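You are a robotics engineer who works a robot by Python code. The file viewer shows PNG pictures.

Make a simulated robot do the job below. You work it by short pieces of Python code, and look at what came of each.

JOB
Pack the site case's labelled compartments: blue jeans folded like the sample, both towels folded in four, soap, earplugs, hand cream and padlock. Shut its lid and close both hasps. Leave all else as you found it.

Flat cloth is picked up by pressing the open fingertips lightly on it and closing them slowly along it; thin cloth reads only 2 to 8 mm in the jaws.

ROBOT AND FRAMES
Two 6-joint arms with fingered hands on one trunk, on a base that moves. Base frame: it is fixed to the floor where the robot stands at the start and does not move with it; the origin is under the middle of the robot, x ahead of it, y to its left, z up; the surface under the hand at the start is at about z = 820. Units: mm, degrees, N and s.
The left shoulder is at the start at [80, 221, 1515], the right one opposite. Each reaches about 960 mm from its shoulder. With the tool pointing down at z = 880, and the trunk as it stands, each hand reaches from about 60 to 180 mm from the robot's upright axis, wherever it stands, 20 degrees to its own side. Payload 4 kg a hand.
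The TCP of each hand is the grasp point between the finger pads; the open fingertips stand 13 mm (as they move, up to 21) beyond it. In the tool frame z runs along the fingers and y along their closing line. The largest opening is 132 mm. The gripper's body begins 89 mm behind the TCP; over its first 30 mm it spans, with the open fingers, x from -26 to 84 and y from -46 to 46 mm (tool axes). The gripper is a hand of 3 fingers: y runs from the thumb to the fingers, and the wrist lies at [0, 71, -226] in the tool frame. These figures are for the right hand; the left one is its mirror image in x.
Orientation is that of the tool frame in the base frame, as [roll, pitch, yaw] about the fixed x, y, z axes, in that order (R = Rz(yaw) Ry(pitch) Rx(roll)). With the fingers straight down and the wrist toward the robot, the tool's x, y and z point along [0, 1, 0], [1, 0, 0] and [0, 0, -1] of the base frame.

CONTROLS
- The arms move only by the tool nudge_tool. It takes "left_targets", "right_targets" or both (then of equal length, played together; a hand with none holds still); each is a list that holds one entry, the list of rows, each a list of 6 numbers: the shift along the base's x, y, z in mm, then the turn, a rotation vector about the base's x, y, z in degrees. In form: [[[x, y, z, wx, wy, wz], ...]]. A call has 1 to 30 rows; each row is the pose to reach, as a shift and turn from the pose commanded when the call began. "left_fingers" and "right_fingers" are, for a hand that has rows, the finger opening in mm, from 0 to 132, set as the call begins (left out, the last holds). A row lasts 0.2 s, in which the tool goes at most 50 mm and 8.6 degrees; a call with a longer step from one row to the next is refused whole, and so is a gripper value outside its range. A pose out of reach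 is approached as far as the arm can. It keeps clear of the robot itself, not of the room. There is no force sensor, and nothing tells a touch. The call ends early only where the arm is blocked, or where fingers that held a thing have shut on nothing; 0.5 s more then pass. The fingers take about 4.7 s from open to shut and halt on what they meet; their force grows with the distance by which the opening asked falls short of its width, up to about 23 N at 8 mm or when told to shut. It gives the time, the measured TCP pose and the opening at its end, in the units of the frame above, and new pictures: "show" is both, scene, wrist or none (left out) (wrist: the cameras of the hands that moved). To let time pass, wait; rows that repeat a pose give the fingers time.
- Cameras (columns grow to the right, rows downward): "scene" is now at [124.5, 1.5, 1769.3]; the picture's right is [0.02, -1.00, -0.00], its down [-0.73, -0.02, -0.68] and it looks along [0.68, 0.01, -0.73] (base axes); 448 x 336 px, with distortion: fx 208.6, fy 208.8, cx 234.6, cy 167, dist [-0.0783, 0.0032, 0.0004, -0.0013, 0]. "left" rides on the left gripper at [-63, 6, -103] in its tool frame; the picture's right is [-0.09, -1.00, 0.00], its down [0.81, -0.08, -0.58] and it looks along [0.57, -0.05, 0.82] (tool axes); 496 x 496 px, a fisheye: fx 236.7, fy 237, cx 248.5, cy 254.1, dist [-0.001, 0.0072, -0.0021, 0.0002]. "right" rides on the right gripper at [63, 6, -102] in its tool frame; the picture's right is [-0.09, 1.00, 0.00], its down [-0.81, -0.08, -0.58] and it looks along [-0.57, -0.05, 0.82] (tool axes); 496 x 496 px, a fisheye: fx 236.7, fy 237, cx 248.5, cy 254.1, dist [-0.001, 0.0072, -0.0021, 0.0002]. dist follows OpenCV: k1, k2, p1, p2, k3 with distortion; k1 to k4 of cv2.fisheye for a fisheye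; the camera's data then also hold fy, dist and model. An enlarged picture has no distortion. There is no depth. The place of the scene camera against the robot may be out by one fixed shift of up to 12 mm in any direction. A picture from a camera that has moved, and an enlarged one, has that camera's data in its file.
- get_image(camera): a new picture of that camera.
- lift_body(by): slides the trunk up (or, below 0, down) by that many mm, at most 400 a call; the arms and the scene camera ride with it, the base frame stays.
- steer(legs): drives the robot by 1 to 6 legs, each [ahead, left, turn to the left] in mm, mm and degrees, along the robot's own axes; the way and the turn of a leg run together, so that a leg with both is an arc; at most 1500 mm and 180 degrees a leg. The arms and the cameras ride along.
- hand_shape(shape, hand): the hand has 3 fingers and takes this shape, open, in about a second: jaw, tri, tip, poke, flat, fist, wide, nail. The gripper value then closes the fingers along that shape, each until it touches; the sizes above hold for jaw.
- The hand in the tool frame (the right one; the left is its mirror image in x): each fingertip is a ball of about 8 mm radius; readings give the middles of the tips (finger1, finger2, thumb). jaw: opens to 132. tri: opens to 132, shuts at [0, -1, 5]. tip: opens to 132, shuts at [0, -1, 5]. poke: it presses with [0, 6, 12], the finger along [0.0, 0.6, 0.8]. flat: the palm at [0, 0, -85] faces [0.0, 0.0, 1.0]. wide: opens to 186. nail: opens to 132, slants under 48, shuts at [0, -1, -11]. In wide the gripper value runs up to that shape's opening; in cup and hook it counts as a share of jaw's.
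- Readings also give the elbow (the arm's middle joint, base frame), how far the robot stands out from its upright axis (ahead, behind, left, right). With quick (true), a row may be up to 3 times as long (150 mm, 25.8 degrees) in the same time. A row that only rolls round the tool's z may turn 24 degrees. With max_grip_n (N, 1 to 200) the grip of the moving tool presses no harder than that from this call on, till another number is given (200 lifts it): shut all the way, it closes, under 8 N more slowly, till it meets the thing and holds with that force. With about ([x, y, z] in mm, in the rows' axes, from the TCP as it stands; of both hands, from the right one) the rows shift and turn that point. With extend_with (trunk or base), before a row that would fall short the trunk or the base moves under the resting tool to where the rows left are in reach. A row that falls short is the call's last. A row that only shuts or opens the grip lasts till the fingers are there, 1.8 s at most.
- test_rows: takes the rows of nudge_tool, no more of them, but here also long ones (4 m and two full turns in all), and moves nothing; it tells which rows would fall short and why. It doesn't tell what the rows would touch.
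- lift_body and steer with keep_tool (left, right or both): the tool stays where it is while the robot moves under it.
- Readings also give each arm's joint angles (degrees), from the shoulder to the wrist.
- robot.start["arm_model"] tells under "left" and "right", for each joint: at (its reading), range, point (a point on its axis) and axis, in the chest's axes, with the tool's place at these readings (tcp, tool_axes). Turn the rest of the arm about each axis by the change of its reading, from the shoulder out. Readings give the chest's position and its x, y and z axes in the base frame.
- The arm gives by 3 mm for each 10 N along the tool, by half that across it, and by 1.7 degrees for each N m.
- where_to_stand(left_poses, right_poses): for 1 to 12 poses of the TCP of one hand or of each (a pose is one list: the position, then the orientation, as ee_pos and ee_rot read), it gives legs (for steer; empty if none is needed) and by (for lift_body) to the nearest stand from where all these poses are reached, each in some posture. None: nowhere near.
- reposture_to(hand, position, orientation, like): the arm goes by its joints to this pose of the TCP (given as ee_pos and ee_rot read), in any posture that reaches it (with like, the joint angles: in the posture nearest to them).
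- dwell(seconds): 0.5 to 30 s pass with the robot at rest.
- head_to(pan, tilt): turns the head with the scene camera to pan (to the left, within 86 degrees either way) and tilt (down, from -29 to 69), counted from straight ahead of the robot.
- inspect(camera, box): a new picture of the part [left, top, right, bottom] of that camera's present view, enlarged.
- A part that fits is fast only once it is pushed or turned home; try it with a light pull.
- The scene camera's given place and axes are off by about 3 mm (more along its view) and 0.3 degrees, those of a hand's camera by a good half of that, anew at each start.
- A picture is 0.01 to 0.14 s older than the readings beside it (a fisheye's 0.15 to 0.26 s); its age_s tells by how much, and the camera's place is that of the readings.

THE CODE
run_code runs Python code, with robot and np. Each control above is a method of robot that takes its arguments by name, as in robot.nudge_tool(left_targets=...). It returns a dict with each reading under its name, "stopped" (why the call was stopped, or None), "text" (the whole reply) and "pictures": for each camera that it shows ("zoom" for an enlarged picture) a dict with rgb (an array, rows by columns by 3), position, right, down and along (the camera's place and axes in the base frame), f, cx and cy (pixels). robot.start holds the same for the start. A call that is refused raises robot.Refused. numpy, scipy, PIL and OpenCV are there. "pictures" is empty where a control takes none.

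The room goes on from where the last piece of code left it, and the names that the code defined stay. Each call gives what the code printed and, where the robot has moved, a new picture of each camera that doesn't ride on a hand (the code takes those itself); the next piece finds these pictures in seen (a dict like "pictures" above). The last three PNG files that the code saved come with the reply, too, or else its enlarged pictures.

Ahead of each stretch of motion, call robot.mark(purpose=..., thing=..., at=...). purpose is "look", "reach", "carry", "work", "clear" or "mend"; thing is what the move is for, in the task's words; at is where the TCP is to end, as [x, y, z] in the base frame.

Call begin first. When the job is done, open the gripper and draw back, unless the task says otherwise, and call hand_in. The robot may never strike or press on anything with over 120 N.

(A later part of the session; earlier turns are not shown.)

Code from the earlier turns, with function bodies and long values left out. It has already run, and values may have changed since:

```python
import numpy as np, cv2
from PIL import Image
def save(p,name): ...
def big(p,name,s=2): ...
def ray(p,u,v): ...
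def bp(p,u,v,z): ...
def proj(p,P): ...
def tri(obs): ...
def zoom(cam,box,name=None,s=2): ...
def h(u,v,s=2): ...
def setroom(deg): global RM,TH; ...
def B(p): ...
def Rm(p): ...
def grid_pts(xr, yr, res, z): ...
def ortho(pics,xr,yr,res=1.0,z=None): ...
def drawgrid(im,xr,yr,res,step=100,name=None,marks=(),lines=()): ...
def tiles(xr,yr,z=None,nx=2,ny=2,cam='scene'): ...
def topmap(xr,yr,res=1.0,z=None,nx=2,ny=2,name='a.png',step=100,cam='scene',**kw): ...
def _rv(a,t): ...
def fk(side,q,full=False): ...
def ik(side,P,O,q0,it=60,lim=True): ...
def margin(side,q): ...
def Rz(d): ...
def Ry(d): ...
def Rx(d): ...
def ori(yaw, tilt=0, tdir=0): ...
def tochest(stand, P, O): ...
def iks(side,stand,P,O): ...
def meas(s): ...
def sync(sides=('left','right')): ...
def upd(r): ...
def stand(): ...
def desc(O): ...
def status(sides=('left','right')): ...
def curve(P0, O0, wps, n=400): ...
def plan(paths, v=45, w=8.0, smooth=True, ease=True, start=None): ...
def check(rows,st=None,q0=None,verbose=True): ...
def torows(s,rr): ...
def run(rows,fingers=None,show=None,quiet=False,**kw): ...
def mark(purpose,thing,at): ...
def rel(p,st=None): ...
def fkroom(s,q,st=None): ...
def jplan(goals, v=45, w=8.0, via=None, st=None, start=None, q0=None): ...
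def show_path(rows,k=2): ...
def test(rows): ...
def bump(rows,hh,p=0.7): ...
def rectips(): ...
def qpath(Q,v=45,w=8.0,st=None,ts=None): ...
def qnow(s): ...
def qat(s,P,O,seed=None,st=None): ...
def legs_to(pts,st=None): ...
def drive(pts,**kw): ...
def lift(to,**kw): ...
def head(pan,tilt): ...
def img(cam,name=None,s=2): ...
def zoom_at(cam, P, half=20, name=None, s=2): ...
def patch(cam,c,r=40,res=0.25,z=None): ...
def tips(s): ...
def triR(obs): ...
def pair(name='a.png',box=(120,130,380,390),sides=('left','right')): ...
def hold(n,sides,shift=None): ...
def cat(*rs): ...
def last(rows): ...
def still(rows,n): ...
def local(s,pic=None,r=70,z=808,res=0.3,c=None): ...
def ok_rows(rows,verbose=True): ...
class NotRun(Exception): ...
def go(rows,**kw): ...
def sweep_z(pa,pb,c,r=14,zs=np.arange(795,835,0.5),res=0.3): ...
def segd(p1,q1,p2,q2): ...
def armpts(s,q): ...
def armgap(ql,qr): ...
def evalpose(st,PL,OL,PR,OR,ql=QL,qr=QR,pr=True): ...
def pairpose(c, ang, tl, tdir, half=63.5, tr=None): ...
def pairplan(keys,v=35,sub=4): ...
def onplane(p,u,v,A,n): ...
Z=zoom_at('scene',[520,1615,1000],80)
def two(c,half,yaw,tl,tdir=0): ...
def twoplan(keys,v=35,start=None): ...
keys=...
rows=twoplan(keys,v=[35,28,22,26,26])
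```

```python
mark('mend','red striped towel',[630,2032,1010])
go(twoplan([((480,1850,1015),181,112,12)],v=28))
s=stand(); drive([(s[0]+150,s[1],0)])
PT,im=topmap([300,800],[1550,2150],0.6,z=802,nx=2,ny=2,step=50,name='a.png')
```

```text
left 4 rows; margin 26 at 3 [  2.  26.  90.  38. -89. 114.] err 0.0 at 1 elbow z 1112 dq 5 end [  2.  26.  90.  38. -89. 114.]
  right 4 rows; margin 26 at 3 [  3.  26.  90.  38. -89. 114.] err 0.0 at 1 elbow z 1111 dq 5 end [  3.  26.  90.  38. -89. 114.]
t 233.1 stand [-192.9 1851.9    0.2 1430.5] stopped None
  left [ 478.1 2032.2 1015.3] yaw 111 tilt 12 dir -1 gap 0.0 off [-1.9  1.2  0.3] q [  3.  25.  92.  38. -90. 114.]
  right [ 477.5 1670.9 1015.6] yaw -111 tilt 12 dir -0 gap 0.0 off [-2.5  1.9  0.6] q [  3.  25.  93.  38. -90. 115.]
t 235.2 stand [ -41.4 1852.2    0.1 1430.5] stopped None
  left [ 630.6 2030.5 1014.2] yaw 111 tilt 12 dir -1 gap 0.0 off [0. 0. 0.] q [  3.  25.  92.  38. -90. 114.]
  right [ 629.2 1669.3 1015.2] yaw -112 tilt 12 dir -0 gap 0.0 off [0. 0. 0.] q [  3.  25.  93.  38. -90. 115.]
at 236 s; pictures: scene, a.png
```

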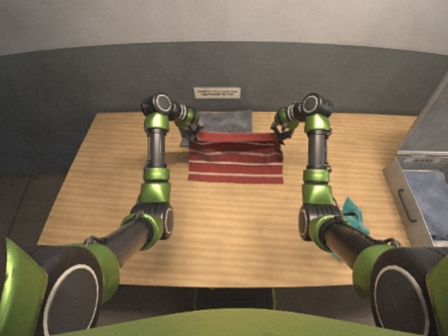

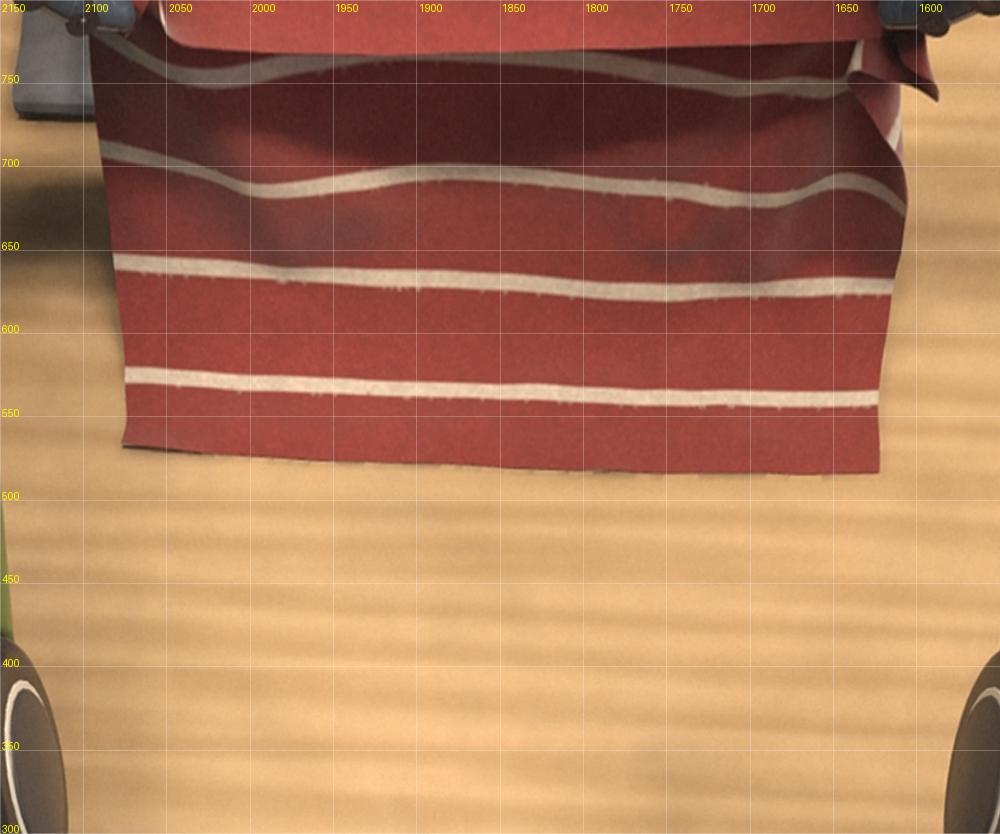

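```python
mark('work','red striped towel',[555,2034,820])
wl=[([662,2032,950],ori(111,12,0)),([665,2032,905],ori(110,10,0)),([615,2033,885],ori(109,6,0)),([568,2034,850],ori(108,2,0)),([553,2034,820],ori(108,0))]
wr=[([650,1670,950],ori(-110,12,0)),([650,1670,905],ori(-106,10,0)),([597,1671,885],ori(-102,6,0)),([547,1672,850],ori(-99,2,0)),([532,1672,820],ori(-98,0))]
go(plan({'left':wl,'right':wr},v=[28,24,24,22,14]))
PT,im=topmap([400,800],[1550,2150],0.5,z=803,nx=1,ny=3,step=50,name='a.png'); pair('b.png',(100,100,400,400));
```

```text
left 12 rows; margin 30 at 0 [  2.  27.  83.  38. -85. 111.] err 0.0 at 0 elbow z 1087 dq 9 end [  3.  18.  71.  39. -80. 101.]
  right 12 rows; margin 27 at 9 [  4.  17.  77.  40. -88.  96.] err 0.0 at 0 elbow z 1082 dq 8 end [  4.  17.  73.  40. -87.  93.]
t 238.9 stand [ -41.5 1852.1    0.1 1430.5] stopped None
  left [ 551.1 2033.7  821.2] yaw 108 tilt 0 dir -162 gap 0.0 off [-1.9 -0.3  1.2] q [  3.  17.  73.  39. -81. 101.]
  right [ 530.  1671.8  820.7] yaw -98 tilt 0 dir 55 gap 0.0 off [-2.  -0.2  0.7] q [  4.  15.  76.  40. -88.  94.]
at 239 s; pictures: scene, a.png, b.png
```

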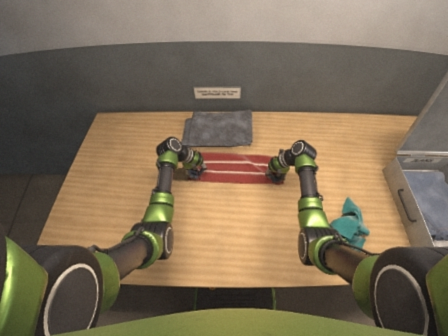

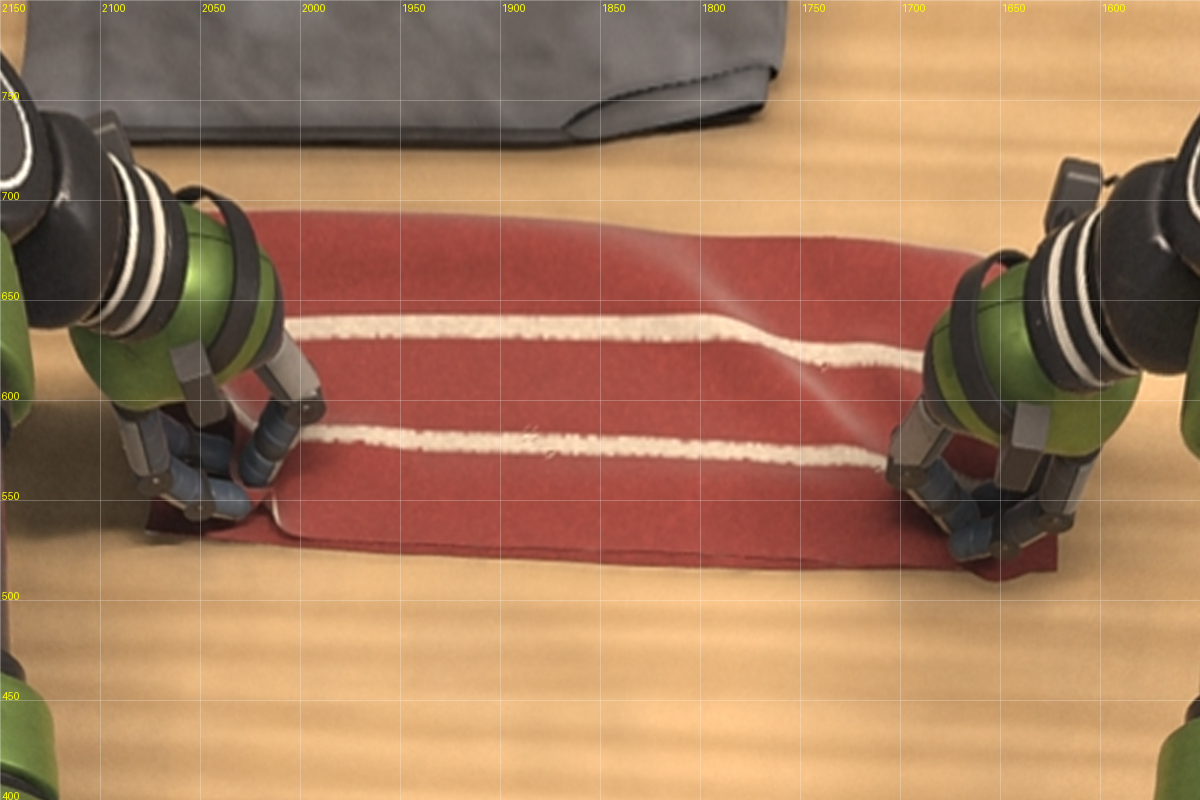

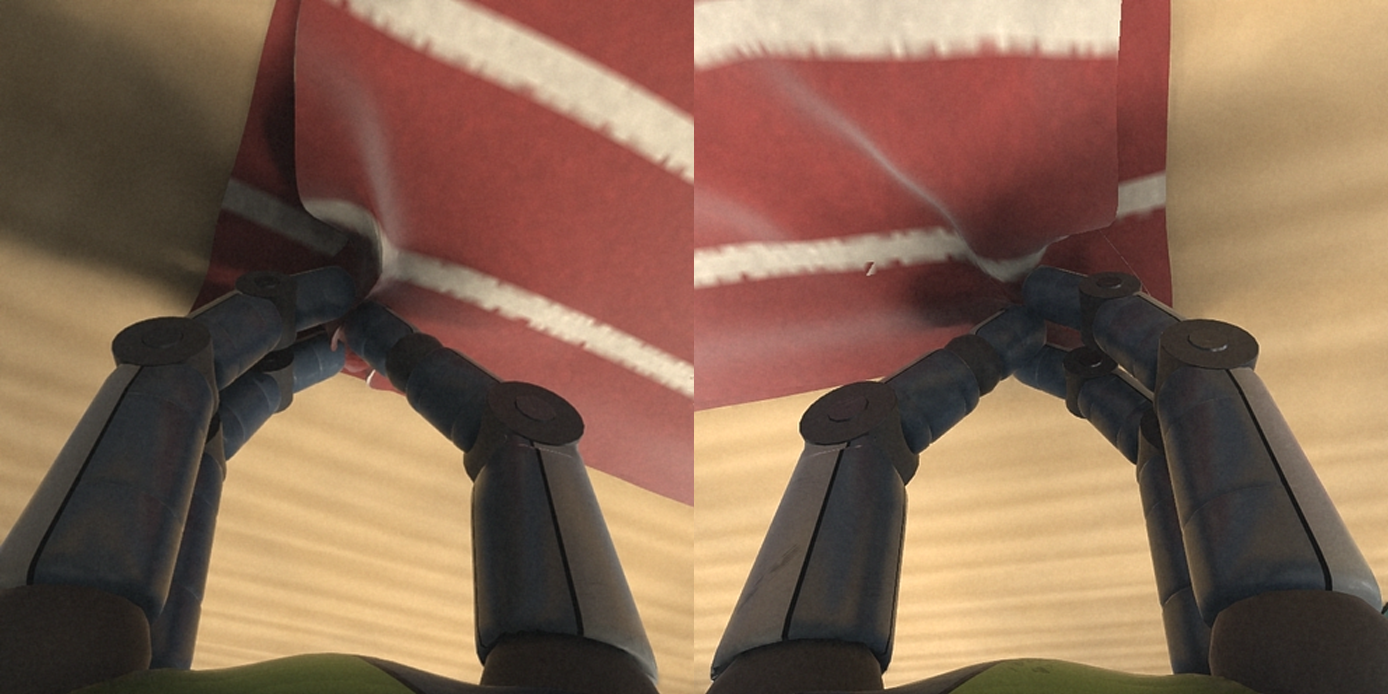

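```python
mark('clear','red striped towel',[540,2070,890])
OL=ori(108,0); OR_=ori(-98,0)
r0=plan({'left':[([553,2035,817.5],OL)],'right':[([532,1671,817.5],OR_)]},v=5); go(r0,quiet=True)
r1=plan({'left':[([548,2052,817.5],OL)],'right':[([530,1653,817.5],OR_)]},v=2.9)
r2=plan({'left':[([547,2056,835],OL),([540,2070,890],ori(100,3,0))],'right':[([530,1649,835],OR_),([530,1635,890],ori(-95,3,0))]},v=[12,30],start=last(r1))
go(cat(r1,r2),fingers={'left':36,'right':36})
PT,im=topmap([400,800],[1550,2150],0.5,z=803,nx=1,ny=3,step=50,name='a.png'); pair('b.png',(100,100,400,400));
```

```text
left 1 rows; margin 35 at 0 [  3.  18.  70.  39. -80. 101.] err 0.0 at 0 elbow z 1087 dq 3 end [  3.  18.  70.  39. -80. 101.]
  right 1 rows; margin 28 at 0 [  4.  17.  73.  40. -87.  93.] err 0.0 at 0 elbow z 1083 dq 3 end [  4.  17.  73.  40. -87.  93.]
  left 11 rows; margin 20 at 10 [  8.  16.  85.  41. -95.  97.] err 0.0 at 1 elbow z 1082 dq 6 end [  8.  16.  85.  41. -95.  97.]
  right 11 rows; margin 16 at 10 [  8.  16.  86.  41. -99.  94.] err 0.0 at 2 elbow z 1080 dq 5 end [  8.  16.  86.  41. -99.  94.]
t 242.8 stand [ -41.5 1852.1    0.1 1430.5] stopped None
  left [ 538.7 2070.5  890.7] yaw 100 tilt 3 dir 5 gap 36.3 off [-1.3  0.5  0.7] q [  8.  15.  88.  40. -96.  98.]
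  right [ 528.3 1634.5  891. ] yaw -95 tilt 3 dir -3 gap 35.9 off [-1.7 -0.5  1. ] q [   8.   14.   89.   41. -100.   94.]
at 243 s; pictures: scene, a.png, b.png
```

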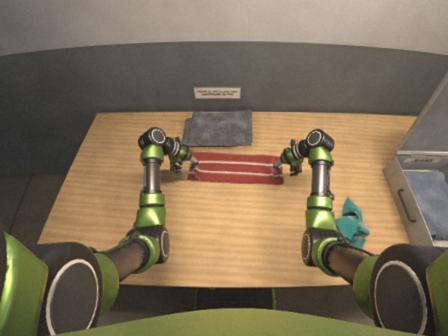

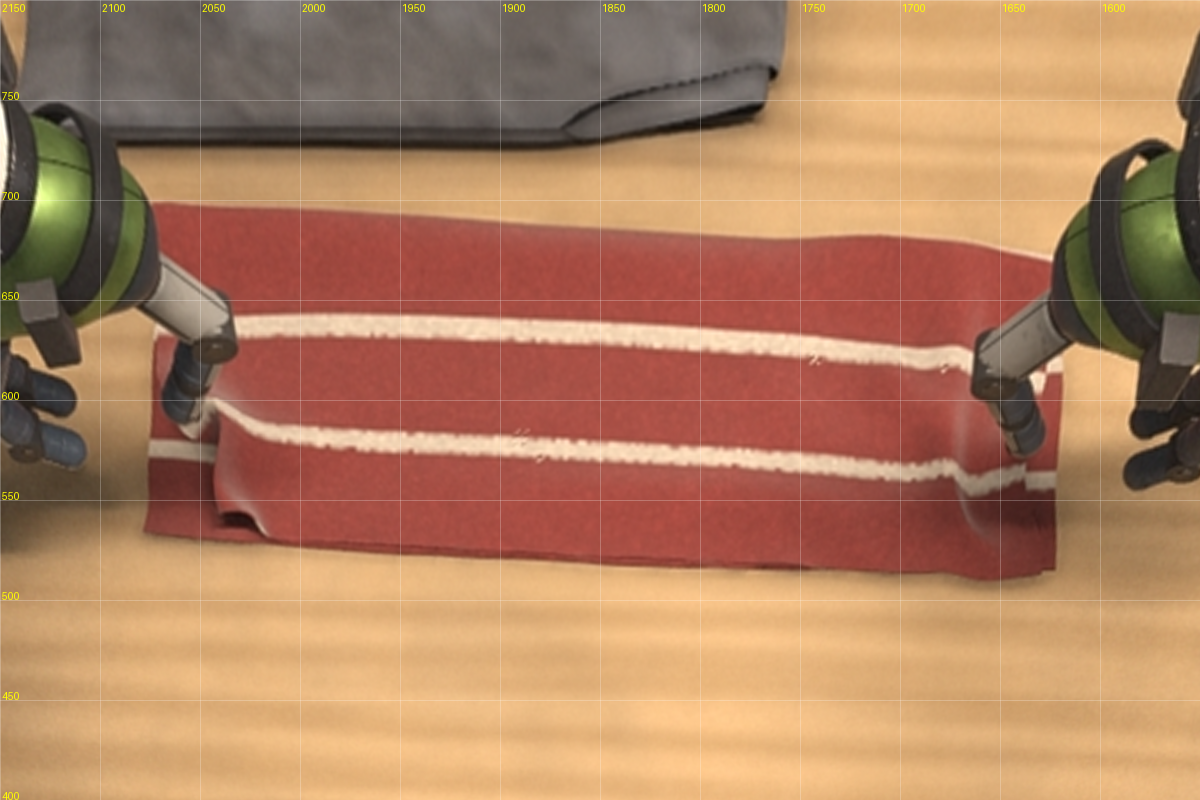

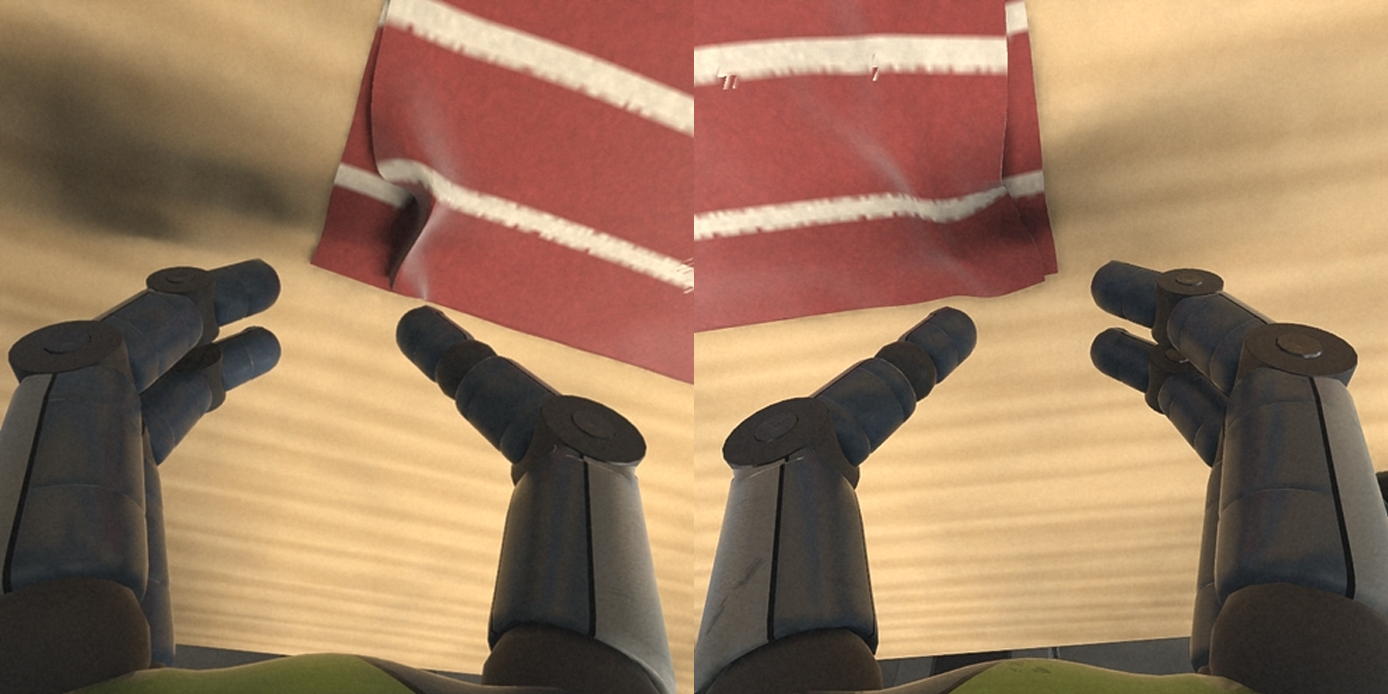

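```python
zoom_at('left',[555,2040,808],42,'a.png'); zoom_at('scene',[560,2040,805],19,'b.png'); zoom_at('right',[560,2040,808],42,'c.png');
```

```text
at 243 s; pictures: a.png, b.png, c.png
```

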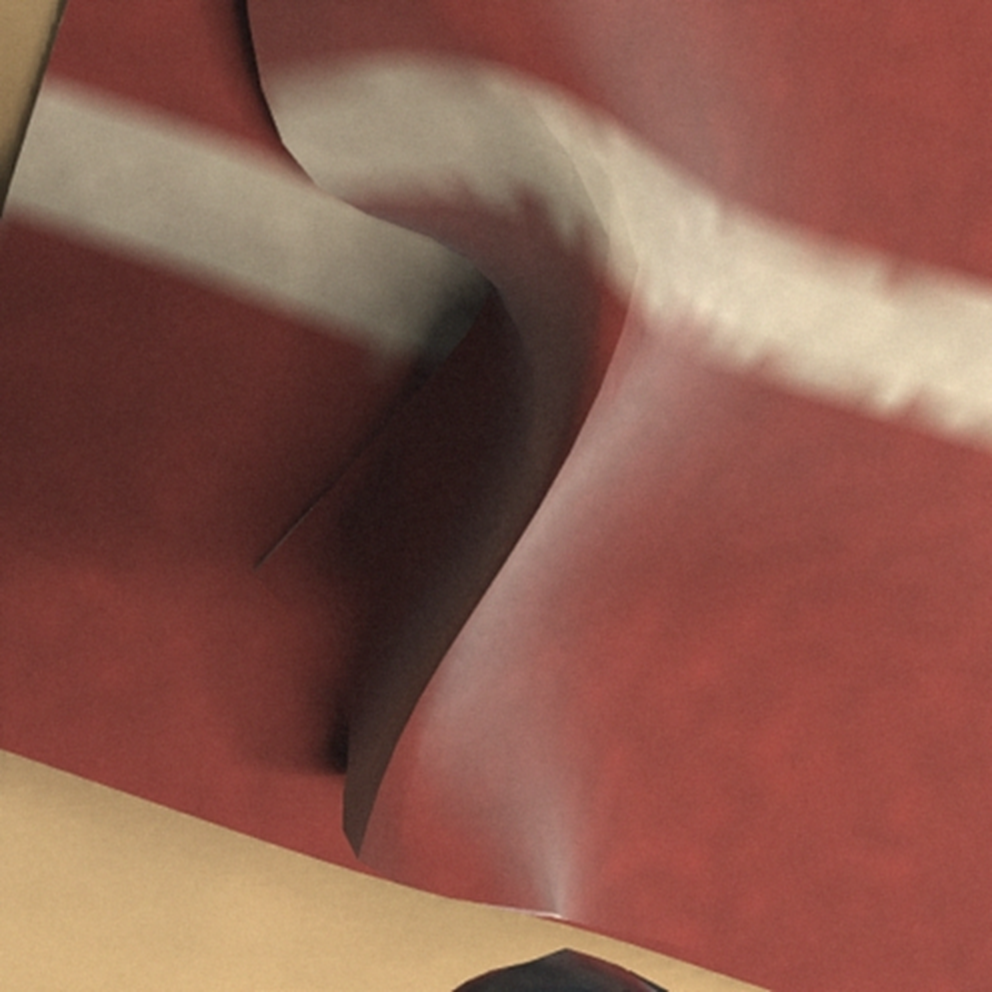

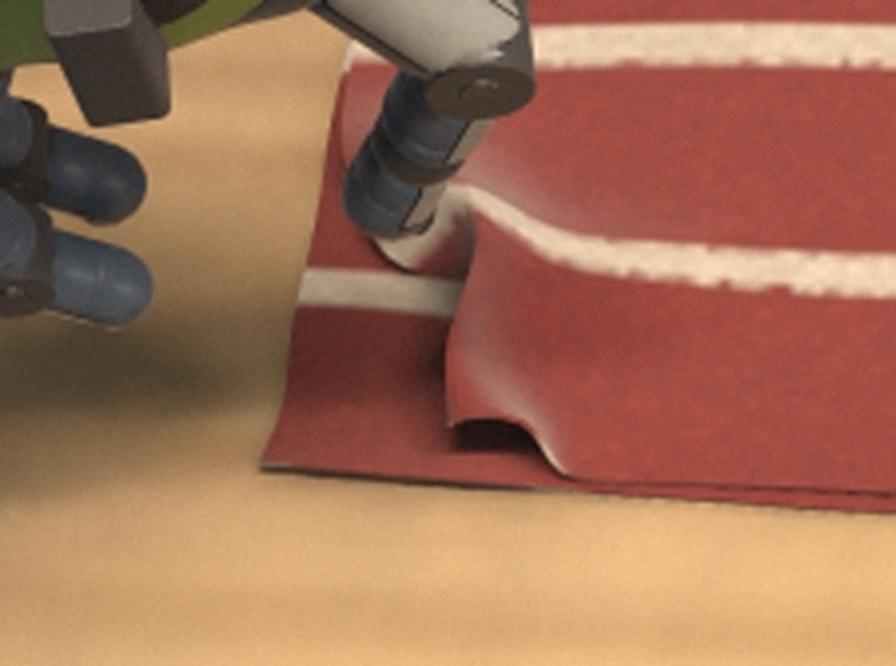

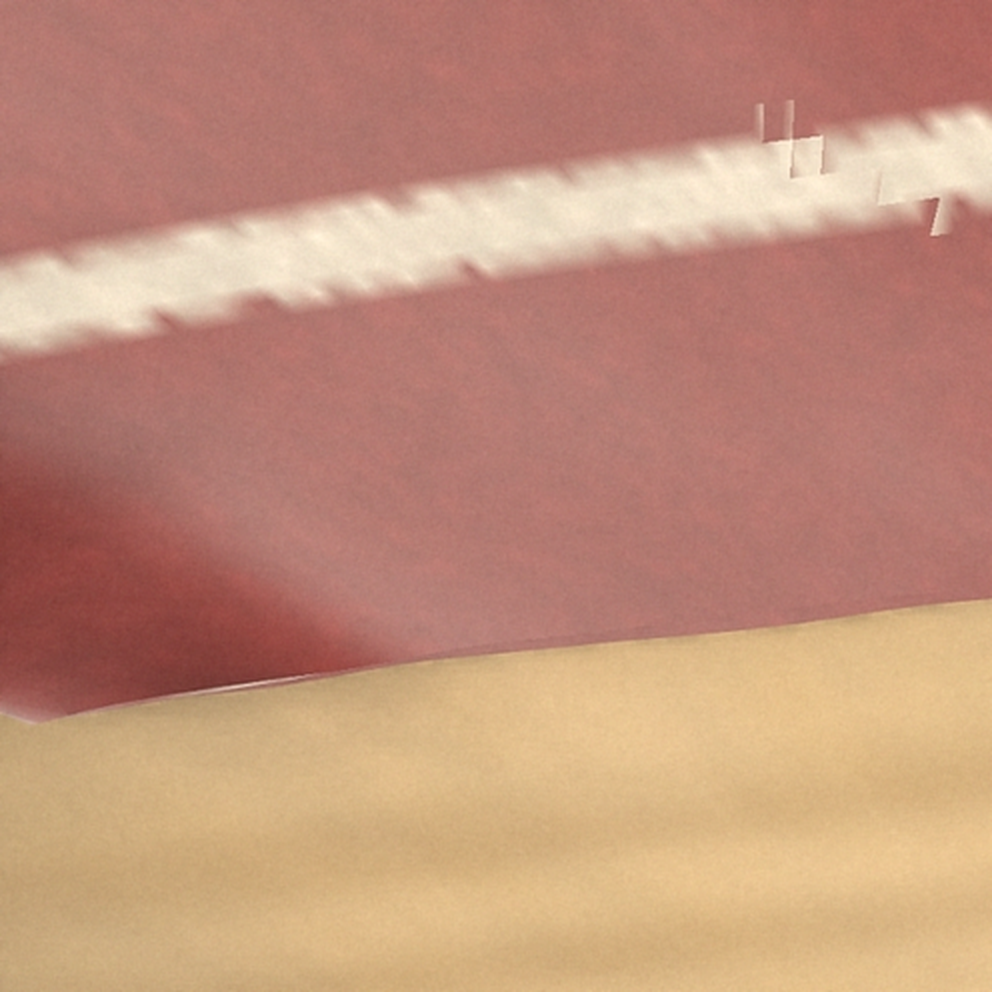

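```python
mark('mend','red striped towel',[552,2098,819])
OL=ori(100,5,100)
r1=plan({'left':[([552,2040,845],OL),([554,2038,820.5],OL),([550,2098,820],OL),([545,2100,870],OL)]},v=[28,14,14,25],smooth=False)
go(r1)
zoom_at('left',[555,2040,808],60,'b.png')
mark('reach','red striped towel',[533,1648,880])
OL=ori(90,3,90); OR_=ori(-90,3,90)
go(plan({'left':[([505,1960,930],ori(92,3,60)),([482,1810,940],ori(90,6,20))],'right':[([590,1720,925],ori(-92,3,60)),([607,1810,940],ori(-90,6,20))]},v=45))
drive([(10,1690,0)]); lift(1370)
PT,im=topmap([400,800],[1550,2150],0.5,z=803,nx=1,ny=3,step=50,name='a.png')
```

```text
left 11 rows; margin 19 at 10 [  9.  20.  78.  35. -96.  96.] err 0.0 at 0 elbow z 1086 dq 7 end [  9.  20.  78.  35. -96.  96.]
t 245.6 stand [ -41.5 1852.1    0.1 1430.5] stopped None
  left [ 542.9 2099.9  871.2] yaw 100 tilt 5 dir 99 gap 36.3 off [-2.1 -0.1  1.2] q [  9.  18.  81.  35. -97.  96.]
  left 7 rows; margin 15 at 2 [  -4.   14.   95.   37. -100.  106.] err 0.0 at 1 elbow z 1076 dq 6 end [-25.  15.  96.  32. -88. 119.]
  right 7 rows; margin 17 at 0 [  6.  19.  83.  41. -98.  96.] err 0.0 at 0 elbow z 1090 dq 6 end [-10.  29.  74.  40. -89. 103.]
t 247.6 stand [ -41.5 1852.1    0.1 1430.5] stopped None
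  left [ 480.5 1809.6  940.9] yaw 90 tilt 6 dir 21 gap 36.3 off [-1.5 -0.4  0.9] q [-26.  14.  98.  31. -89. 120.]
  right [ 605.8 1809.8  941.4] yaw -90 tilt 6 dir 21 gap 35.9 off [-1.2 -0.2  1.4] q [-10.  28.  76.  40. -90. 104.]
t 249.9 stand [   9.6 1694.     0.3 1430.5] stopped None
  left [ 530.5 1649.1  941.3] yaw 90 tilt 6 dir 18 gap 36.3 off [0. 0. 0.] q [-26.  14.  98.  31. -89. 120.]
  right [ 655.3 1648.9  941.4] yaw -90 tilt 6 dir 21 gap 35.9 off [0. 0. 0.] q [-10.  28.  76.  40. -90. 103.]
t 251.2 stand [   9.6 1694.     0.3 1369.8] stopped None
  left [ 531.1 1648.1  881.3] yaw 90 tilt 6 dir 18 gap 36.3 off [0. 0. 0.] q [-26.  14.  98.  31. -89. 120.]
  right [ 656.1 1648.6  881.1] yaw -90 tilt 6 dir 21 gap 35.9 off [0. 0. 0.] q [-10.  28.  76.  40. -90. 104.]
at 251 s; pictures: scene, b.png, a.png
```

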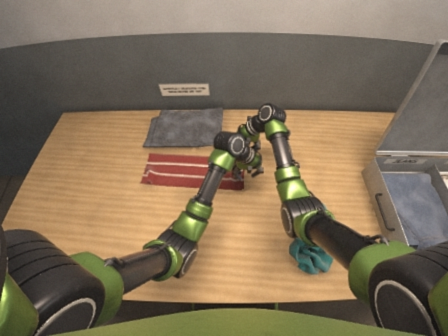

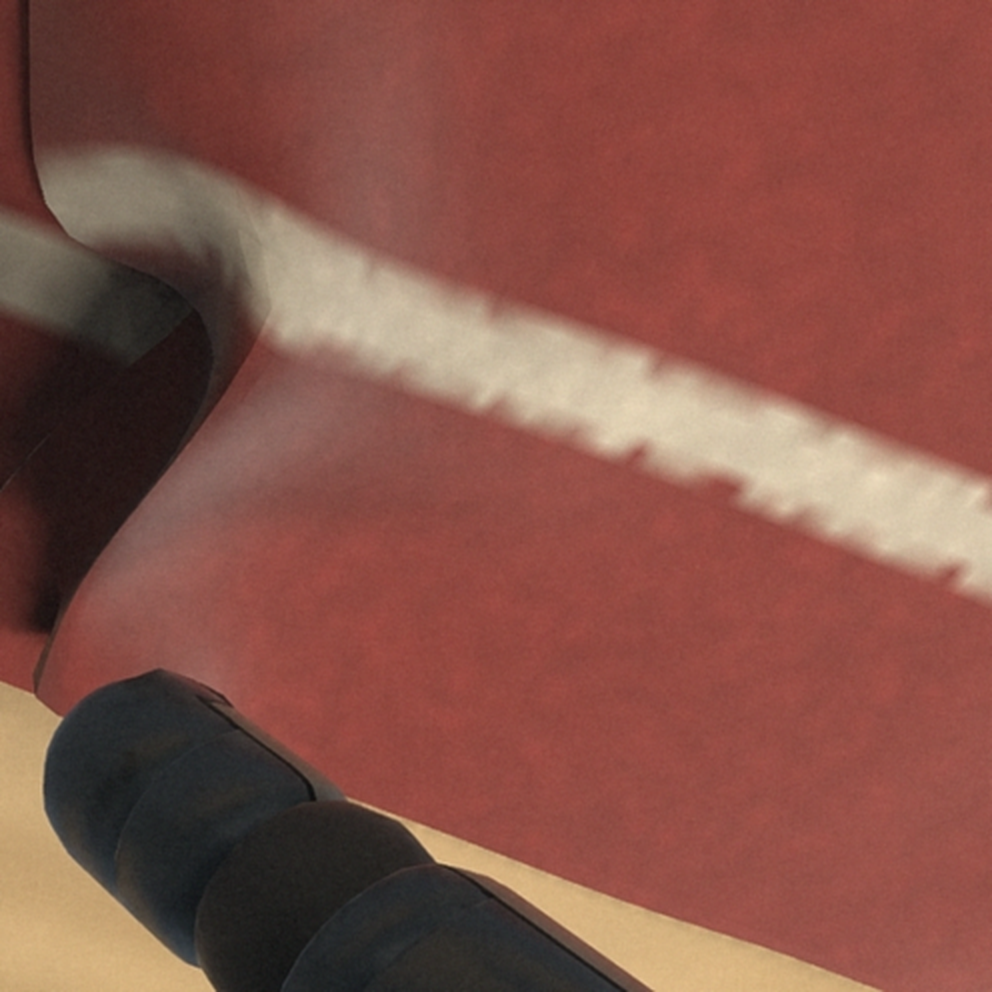

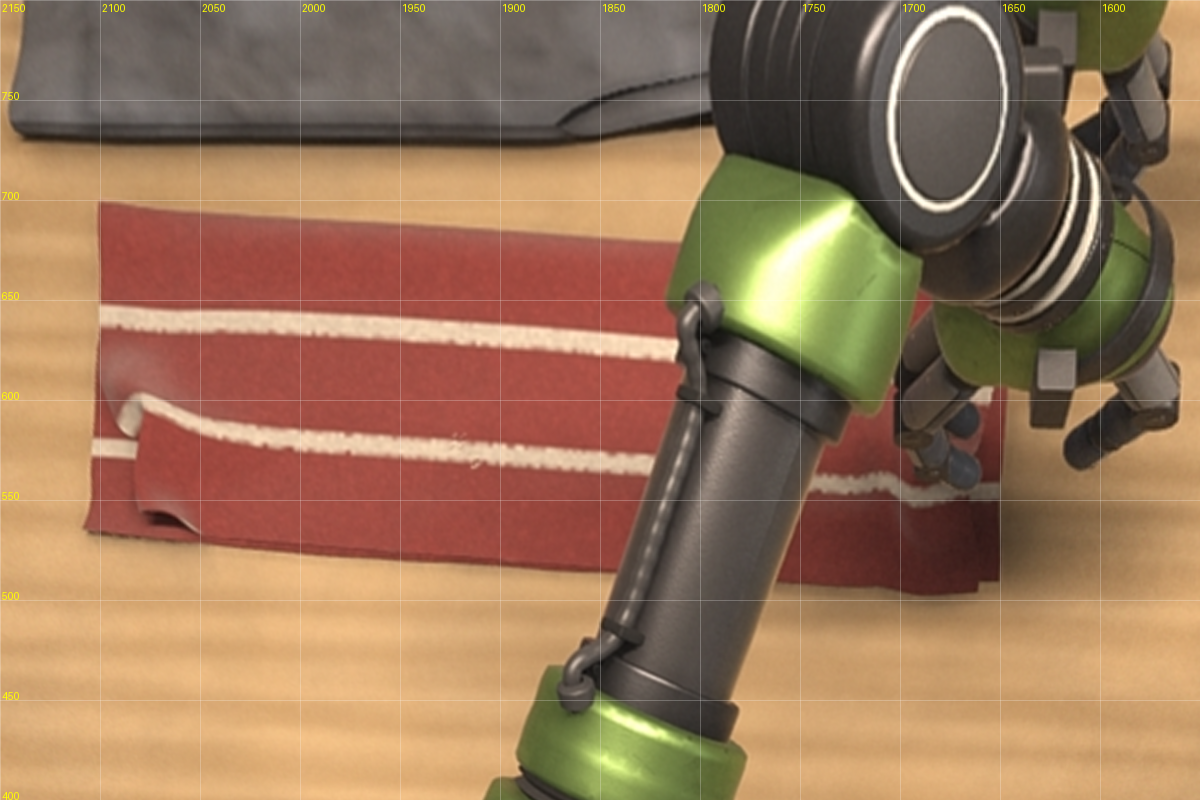

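```python
OL=ori(90,1,90); OR_=ori(-90,1,90)
go(plan({'left':[([527,1682,845],OL)],'right':[([651,1682,845],OR_)]},v=25))
Image.fromarray(np.hstack([local('left',z=803),local('right',z=803)])).save('b.png'); pair('a.png',(100,100,400,400));
```

```text
left 2 rows; margin 25 at 1 [-21.  15.  91.  36. -90. 116.] err 0.0 at 0 elbow z 1017 dq 4 end [-21.  15.  91.  36. -90. 116.]
  right 2 rows; margin 27 at 0 [-11.  30.  69.  40. -88. 103.] err 0.0 at 1 elbow z 1066 dq 7 end [-13.  32.  63.  40. -85. 104.]
t 252.8 stand [   9.6 1694.     0.3 1370. ] stopped None
  left [ 526.9 1683.   844.4] yaw 90 tilt 1 dir 90 gap 36.3 off [-0.1  1.  -0.6] q [-20.  14.  93.  36. -90. 116.]
  right [ 651.4 1682.2  844.2] yaw -90 tilt 1 dir 84 gap 35.9 off [ 0.4  0.2 -0.8] q [-14.  32.  64.  40. -85. 104.]
at 253 s; pictures: scene, b.png, a.png
```

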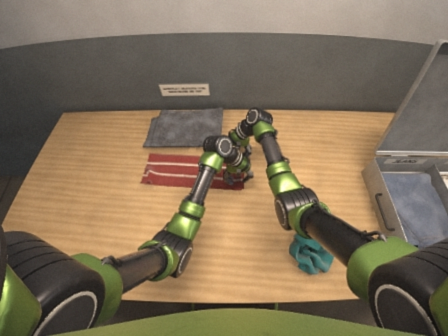

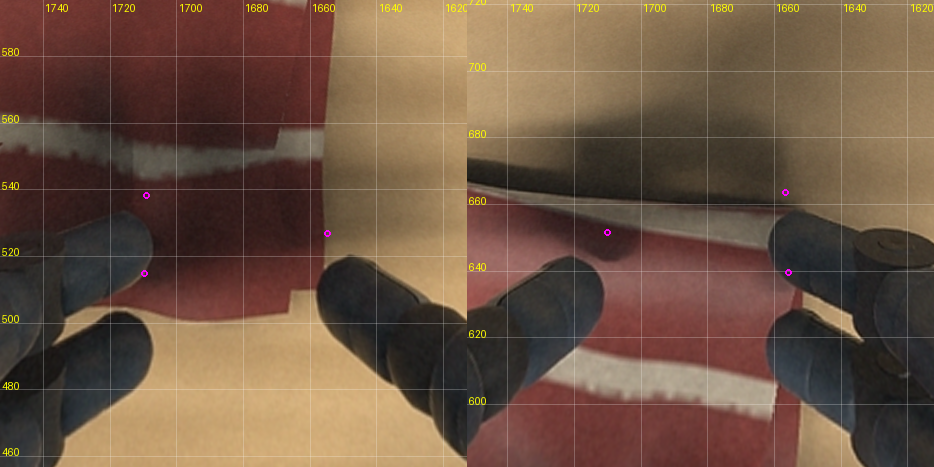

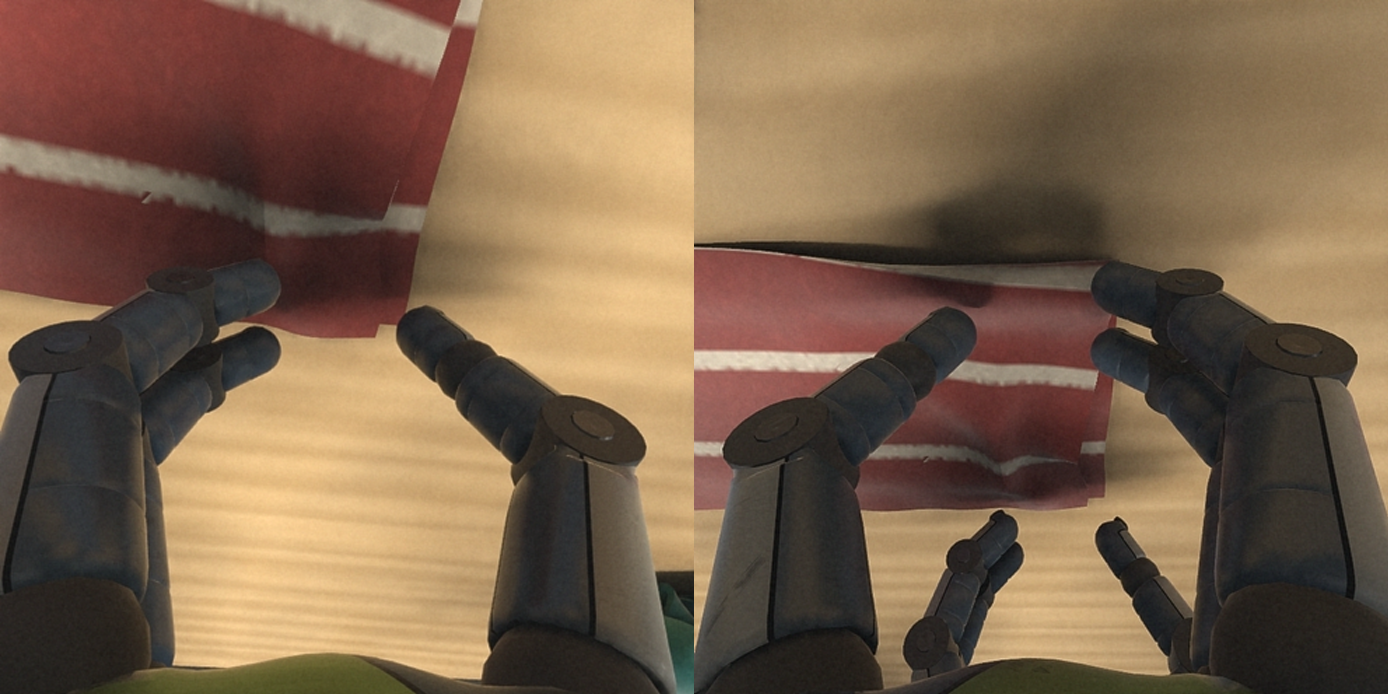

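```python
mark('reach','red striped towel',[524,1700,813])
go(plan({'left':[([523,1688,812.8],OL)],'right':[([646,1686,812.8],OR_)]},v=12))
go(still(hold(6,('left','right'),{'left':[0,13,0],'right':[0,13,0]}),1),fingers={'left':0,'right':0}); pair();
```

```text
left 3 rows; margin 27 at 0 [-21.  14.  90.  36. -88. 115.] err 0.0 at 0 elbow z 1014 dq 3 end [-21.  13.  87.  36. -86. 112.]
  right 3 rows; margin 31 at 0 [-13.  32.  61.  40. -84. 103.] err 0.0 at 0 elbow z 1074 dq 3 end [-14.  32.  58.  40. -81. 101.]
t 253.9 stand [   9.6 1694.     0.3 1370.2] stopped None
  left [ 523.8 1688.4  815.4] yaw 90 tilt 1 dir 74 gap 36.7 off [0.8 0.4 2.6] q [-20.  12.  89.  37. -87. 112.]
  right [ 646.7 1686.4  815.2] yaw -90 tilt 1 dir 69 gap 36.3 off [0.7 0.4 2.4] q [-14.  32.  59.  40. -81. 102.]
  left 7 rows; margin 28 at 5 [-19.  12.  88.  37. -87. 111.] err 0.0 at 2 elbow z 1013 dq 2 end [-19.  12.  88.  37. -87. 111.]
  right 7 rows; margin 34 at 0 [-14.  32.  58.  40. -81. 101.] err 0.0 at 5 elbow z 1074 dq 2 end [-15.  33.  57.  40. -80. 101.]
t 256.0 stand [   9.6 1694.     0.3 1370. ] stopped None
  left [ 524.2 1701.2  815.9] yaw 90 tilt 1 dir 76 gap 7.0 off [1.2 0.2 3.1] q [-18.  12.  90.  37. -88. 111.]
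  right [ 646.6 1700.1  815.9] yaw -90 tilt 1 dir 69 gap 0.2 off [0.6 1.1 3.1] q [-16.  32.  58.  40. -80. 102.]
at 256 s; pictures: scene, a.png
```

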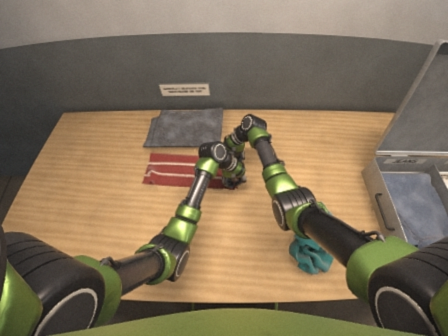

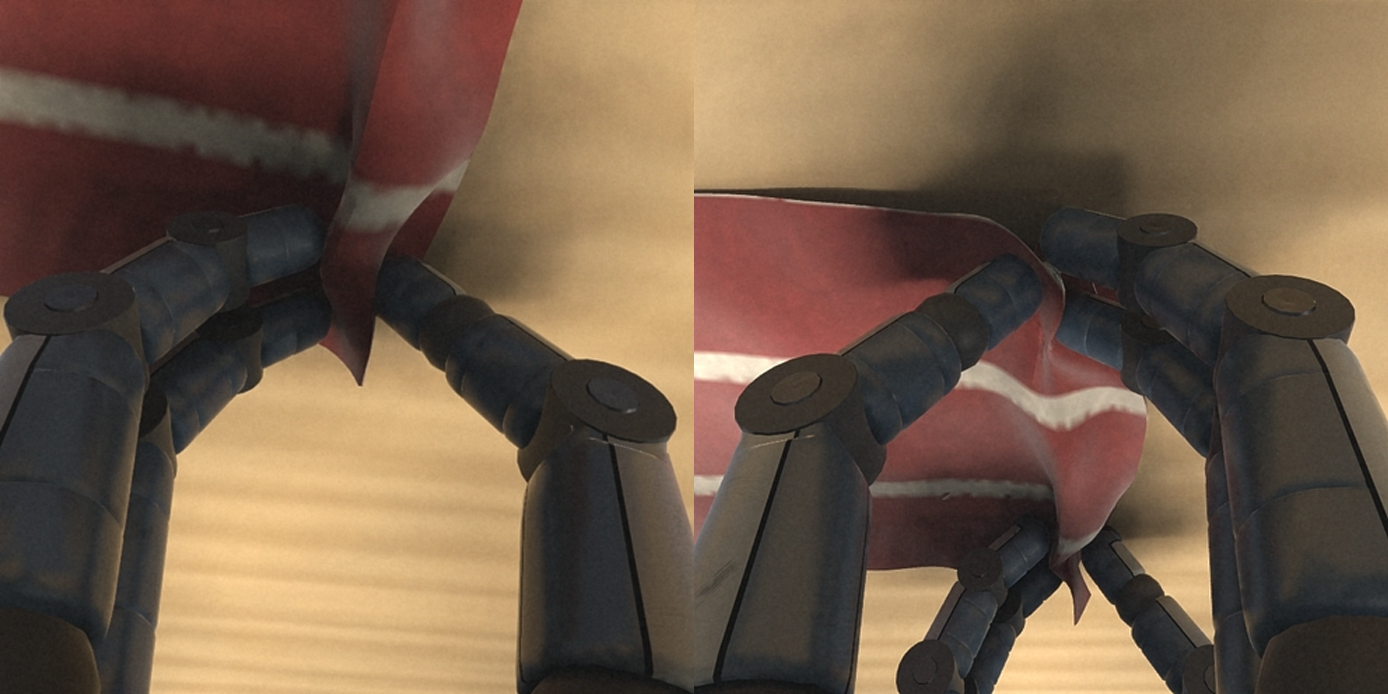

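```python
mark('work','red striped towel',[548,2058,824])
wl=[([524,1720,860],ori(90,3,0)),([528,1782,922],ori(90,10,0))]; wr=[([647,1719,860],ori(-90,3,0)),([651,1781,922],ori(-90,10,0))]
go(plan({'left':wl,'right':wr},v=[15,26]))
s=stand(); drive([(s[0]+12,s[1]+205,0)])
wl=[([546,2030,880],ori(90,10,-10)),([549,2058,824],ori(90,11,-20))]; wr=[([669,2029,880],ori(-90,10,-10)),([672,2056,824],ori(-90,11,-20))]
go(plan({'left':wl,'right':wr},v=[24,18])); pair('b.png',(100,100,400,400))
PT,im=topmap([450,750],[1800,2200],0.4,z=803,nx=1,ny=2,step=50,name='a.png')
```

```text
left 7 rows; margin 15 at 6 [  -9.    8.  112.   39. -100.  109.] err 0.0 at 6 elbow z 1005 dq 4 end [  -9.    8.  112.   39. -100.  109.]
  right 7 rows; margin 32 at 3 [-18.  31.  68.  37. -83. 108.] err 0.0 at 6 elbow z 1071 dq 3 end [-24.  33.  74.  33. -82. 114.]
t 258.4 stand [   9.6 1694.     0.3 1369.9] stopped None
  left [ 528.6 1783.3  921.2] yaw 90 tilt 10 dir -1 gap 7.0 off [ 0.6  1.3 -0.8] q [  -8.    8.  113.   39. -101.  109.]
  right [ 651.1 1782.   921.6] yaw -90 tilt 10 dir -1 gap 0.7 off [ 0.1  1.  -0.4] q [-25.  33.  75.  32. -82. 114.]
t 260.6 stand [  21.9 1897.5   -0.3 1369.9] stopped None
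  left [ 542.  1989.2  920.8] yaw 90 tilt 10 dir -1 gap 7.0 off [0. 0. 0.] q [  -8.    8.  113.   39. -101.  109.]
  right [ 664.3 1987.4  921.3] yaw -90 tilt 10 dir -1 gap 0.7 off [0. 0. 0.] q [-25.  33.  75.  32. -82. 114.]
  left 6 rows; margin 15 at 0 [  -5.    7.  110.   40. -100.  105.] err 0.0 at 0 elbow z 999 dq 4 end [  4.   4.  99.  44. -94.  90.]
  right 6 rows; margin 37 at 5 [-32.  44.  39.  30. -59. 107.] err 0.0 at 5 elbow z 1088 dq 8 end [-32.  44.  39.  30. -59. 107.]
t 262.3 stand [  21.9 1897.4   -0.3 1370. ] stopped None
  left [ 549.1 2057.3  824.6] yaw 90 tilt 11 dir -20 gap 7.0 off [ 0.1 -0.7  0.6] q [  4.   4. 100.  44. -94.  90.]
  right [ 671.4 2054.8  825. ] yaw -90 tilt 11 dir -20 gap 1.1 off [-0.6 -1.2  1. ] q [-32.  42.  43.  30. -60. 109.]
at 263 s; pictures: scene, b.png, a.png
```

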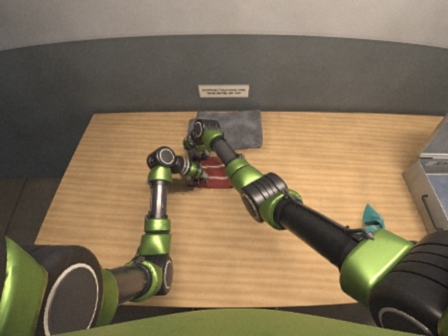

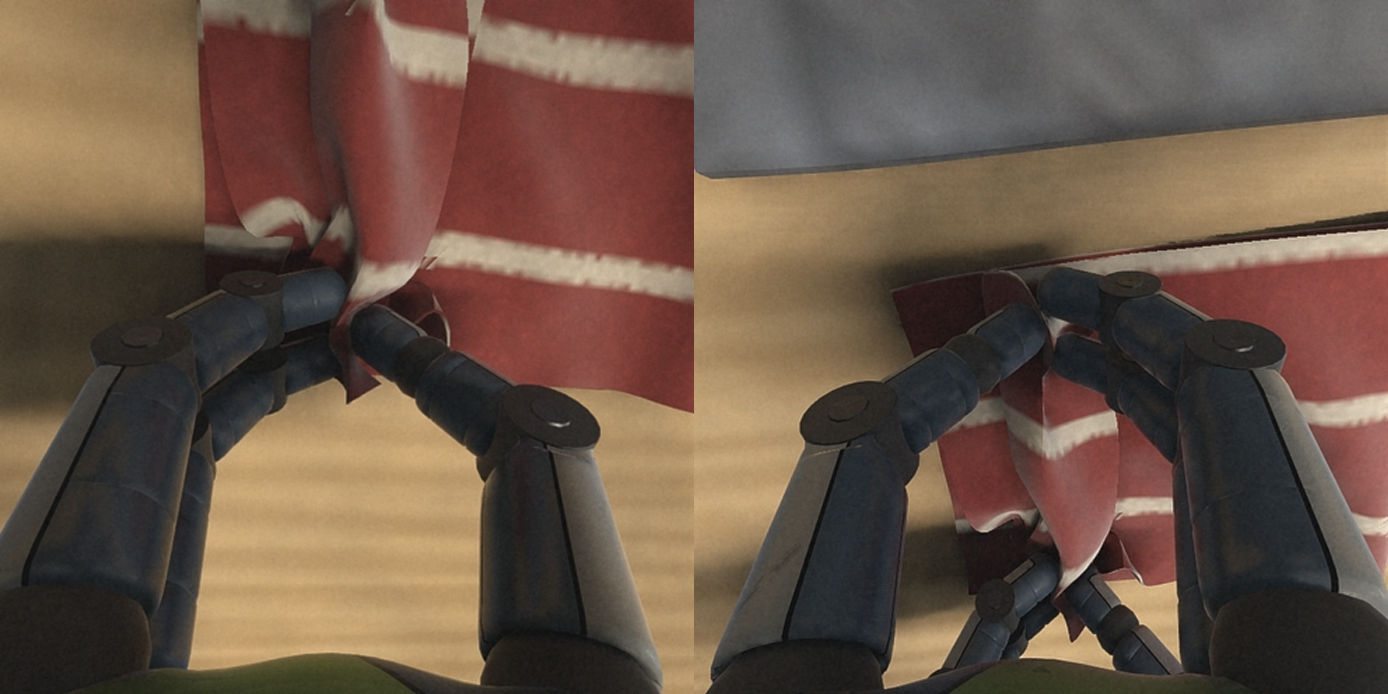

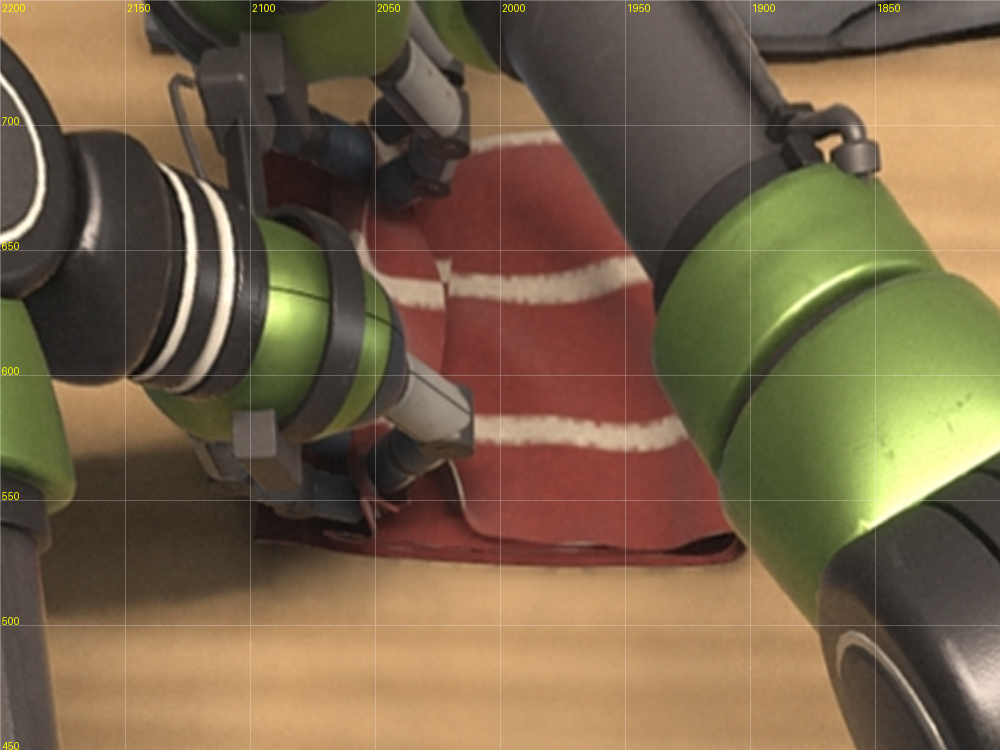

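```python
mark('mend','red striped towel',[548,2052,824])
ks=[(541,1990,905,10,-5),(534,1900,965,14,0),(532,1855,915,10,0),(535,1900,872,8,0),(542,1985,852,9,-10),(548,2050,824,11,-20)]
wl=[([x,y,z],ori(90,t,d)) for x,y,z,t,d in ks]; wr=[([x+123,y-1.5,z],ori(-90,t,d)) for x,y,z,t,d in ks]
go(plan({'left':wl,'right':wr},v=[30,32,24,24,26,20])); pair('b.png',(100,100,400,400))
PT,im=topmap([450,750],[1800,2200],0.4,z=803,nx=1,ny=2,step=50,name='a.png')
```

```text
left 20 rows; margin 17 at 4 [-13.   8. 114.  37. -98. 112.] err 0.0 at 4 elbow z 999 dq 5 end [  3.   4.  99.  44. -94.  91.]
  right 20 rows; margin 22 at 7 [-15.  27.  90.  35. -93. 110.] err 0.0 at 1 elbow z 1048 dq 9 end [-31.  42.  42.  30. -60. 107.]
t 267.1 stand [  21.9 1897.4   -0.3 1370. ] stopped None
  left [ 547.6 2048.6  824.3] yaw 90 tilt 11 dir -20 gap 6.8 off [-0.4 -1.4  0.3] q [  2.   4. 100.  44. -94.  91.]
  right [ 669.9 2047.3  825. ] yaw -90 tilt 11 dir -19 gap 1.1 off [-1.1 -1.2  1. ] q [-31.  41.  46.  30. -62. 108.]
at 267 s; pictures: scene, b.png, a.png
```

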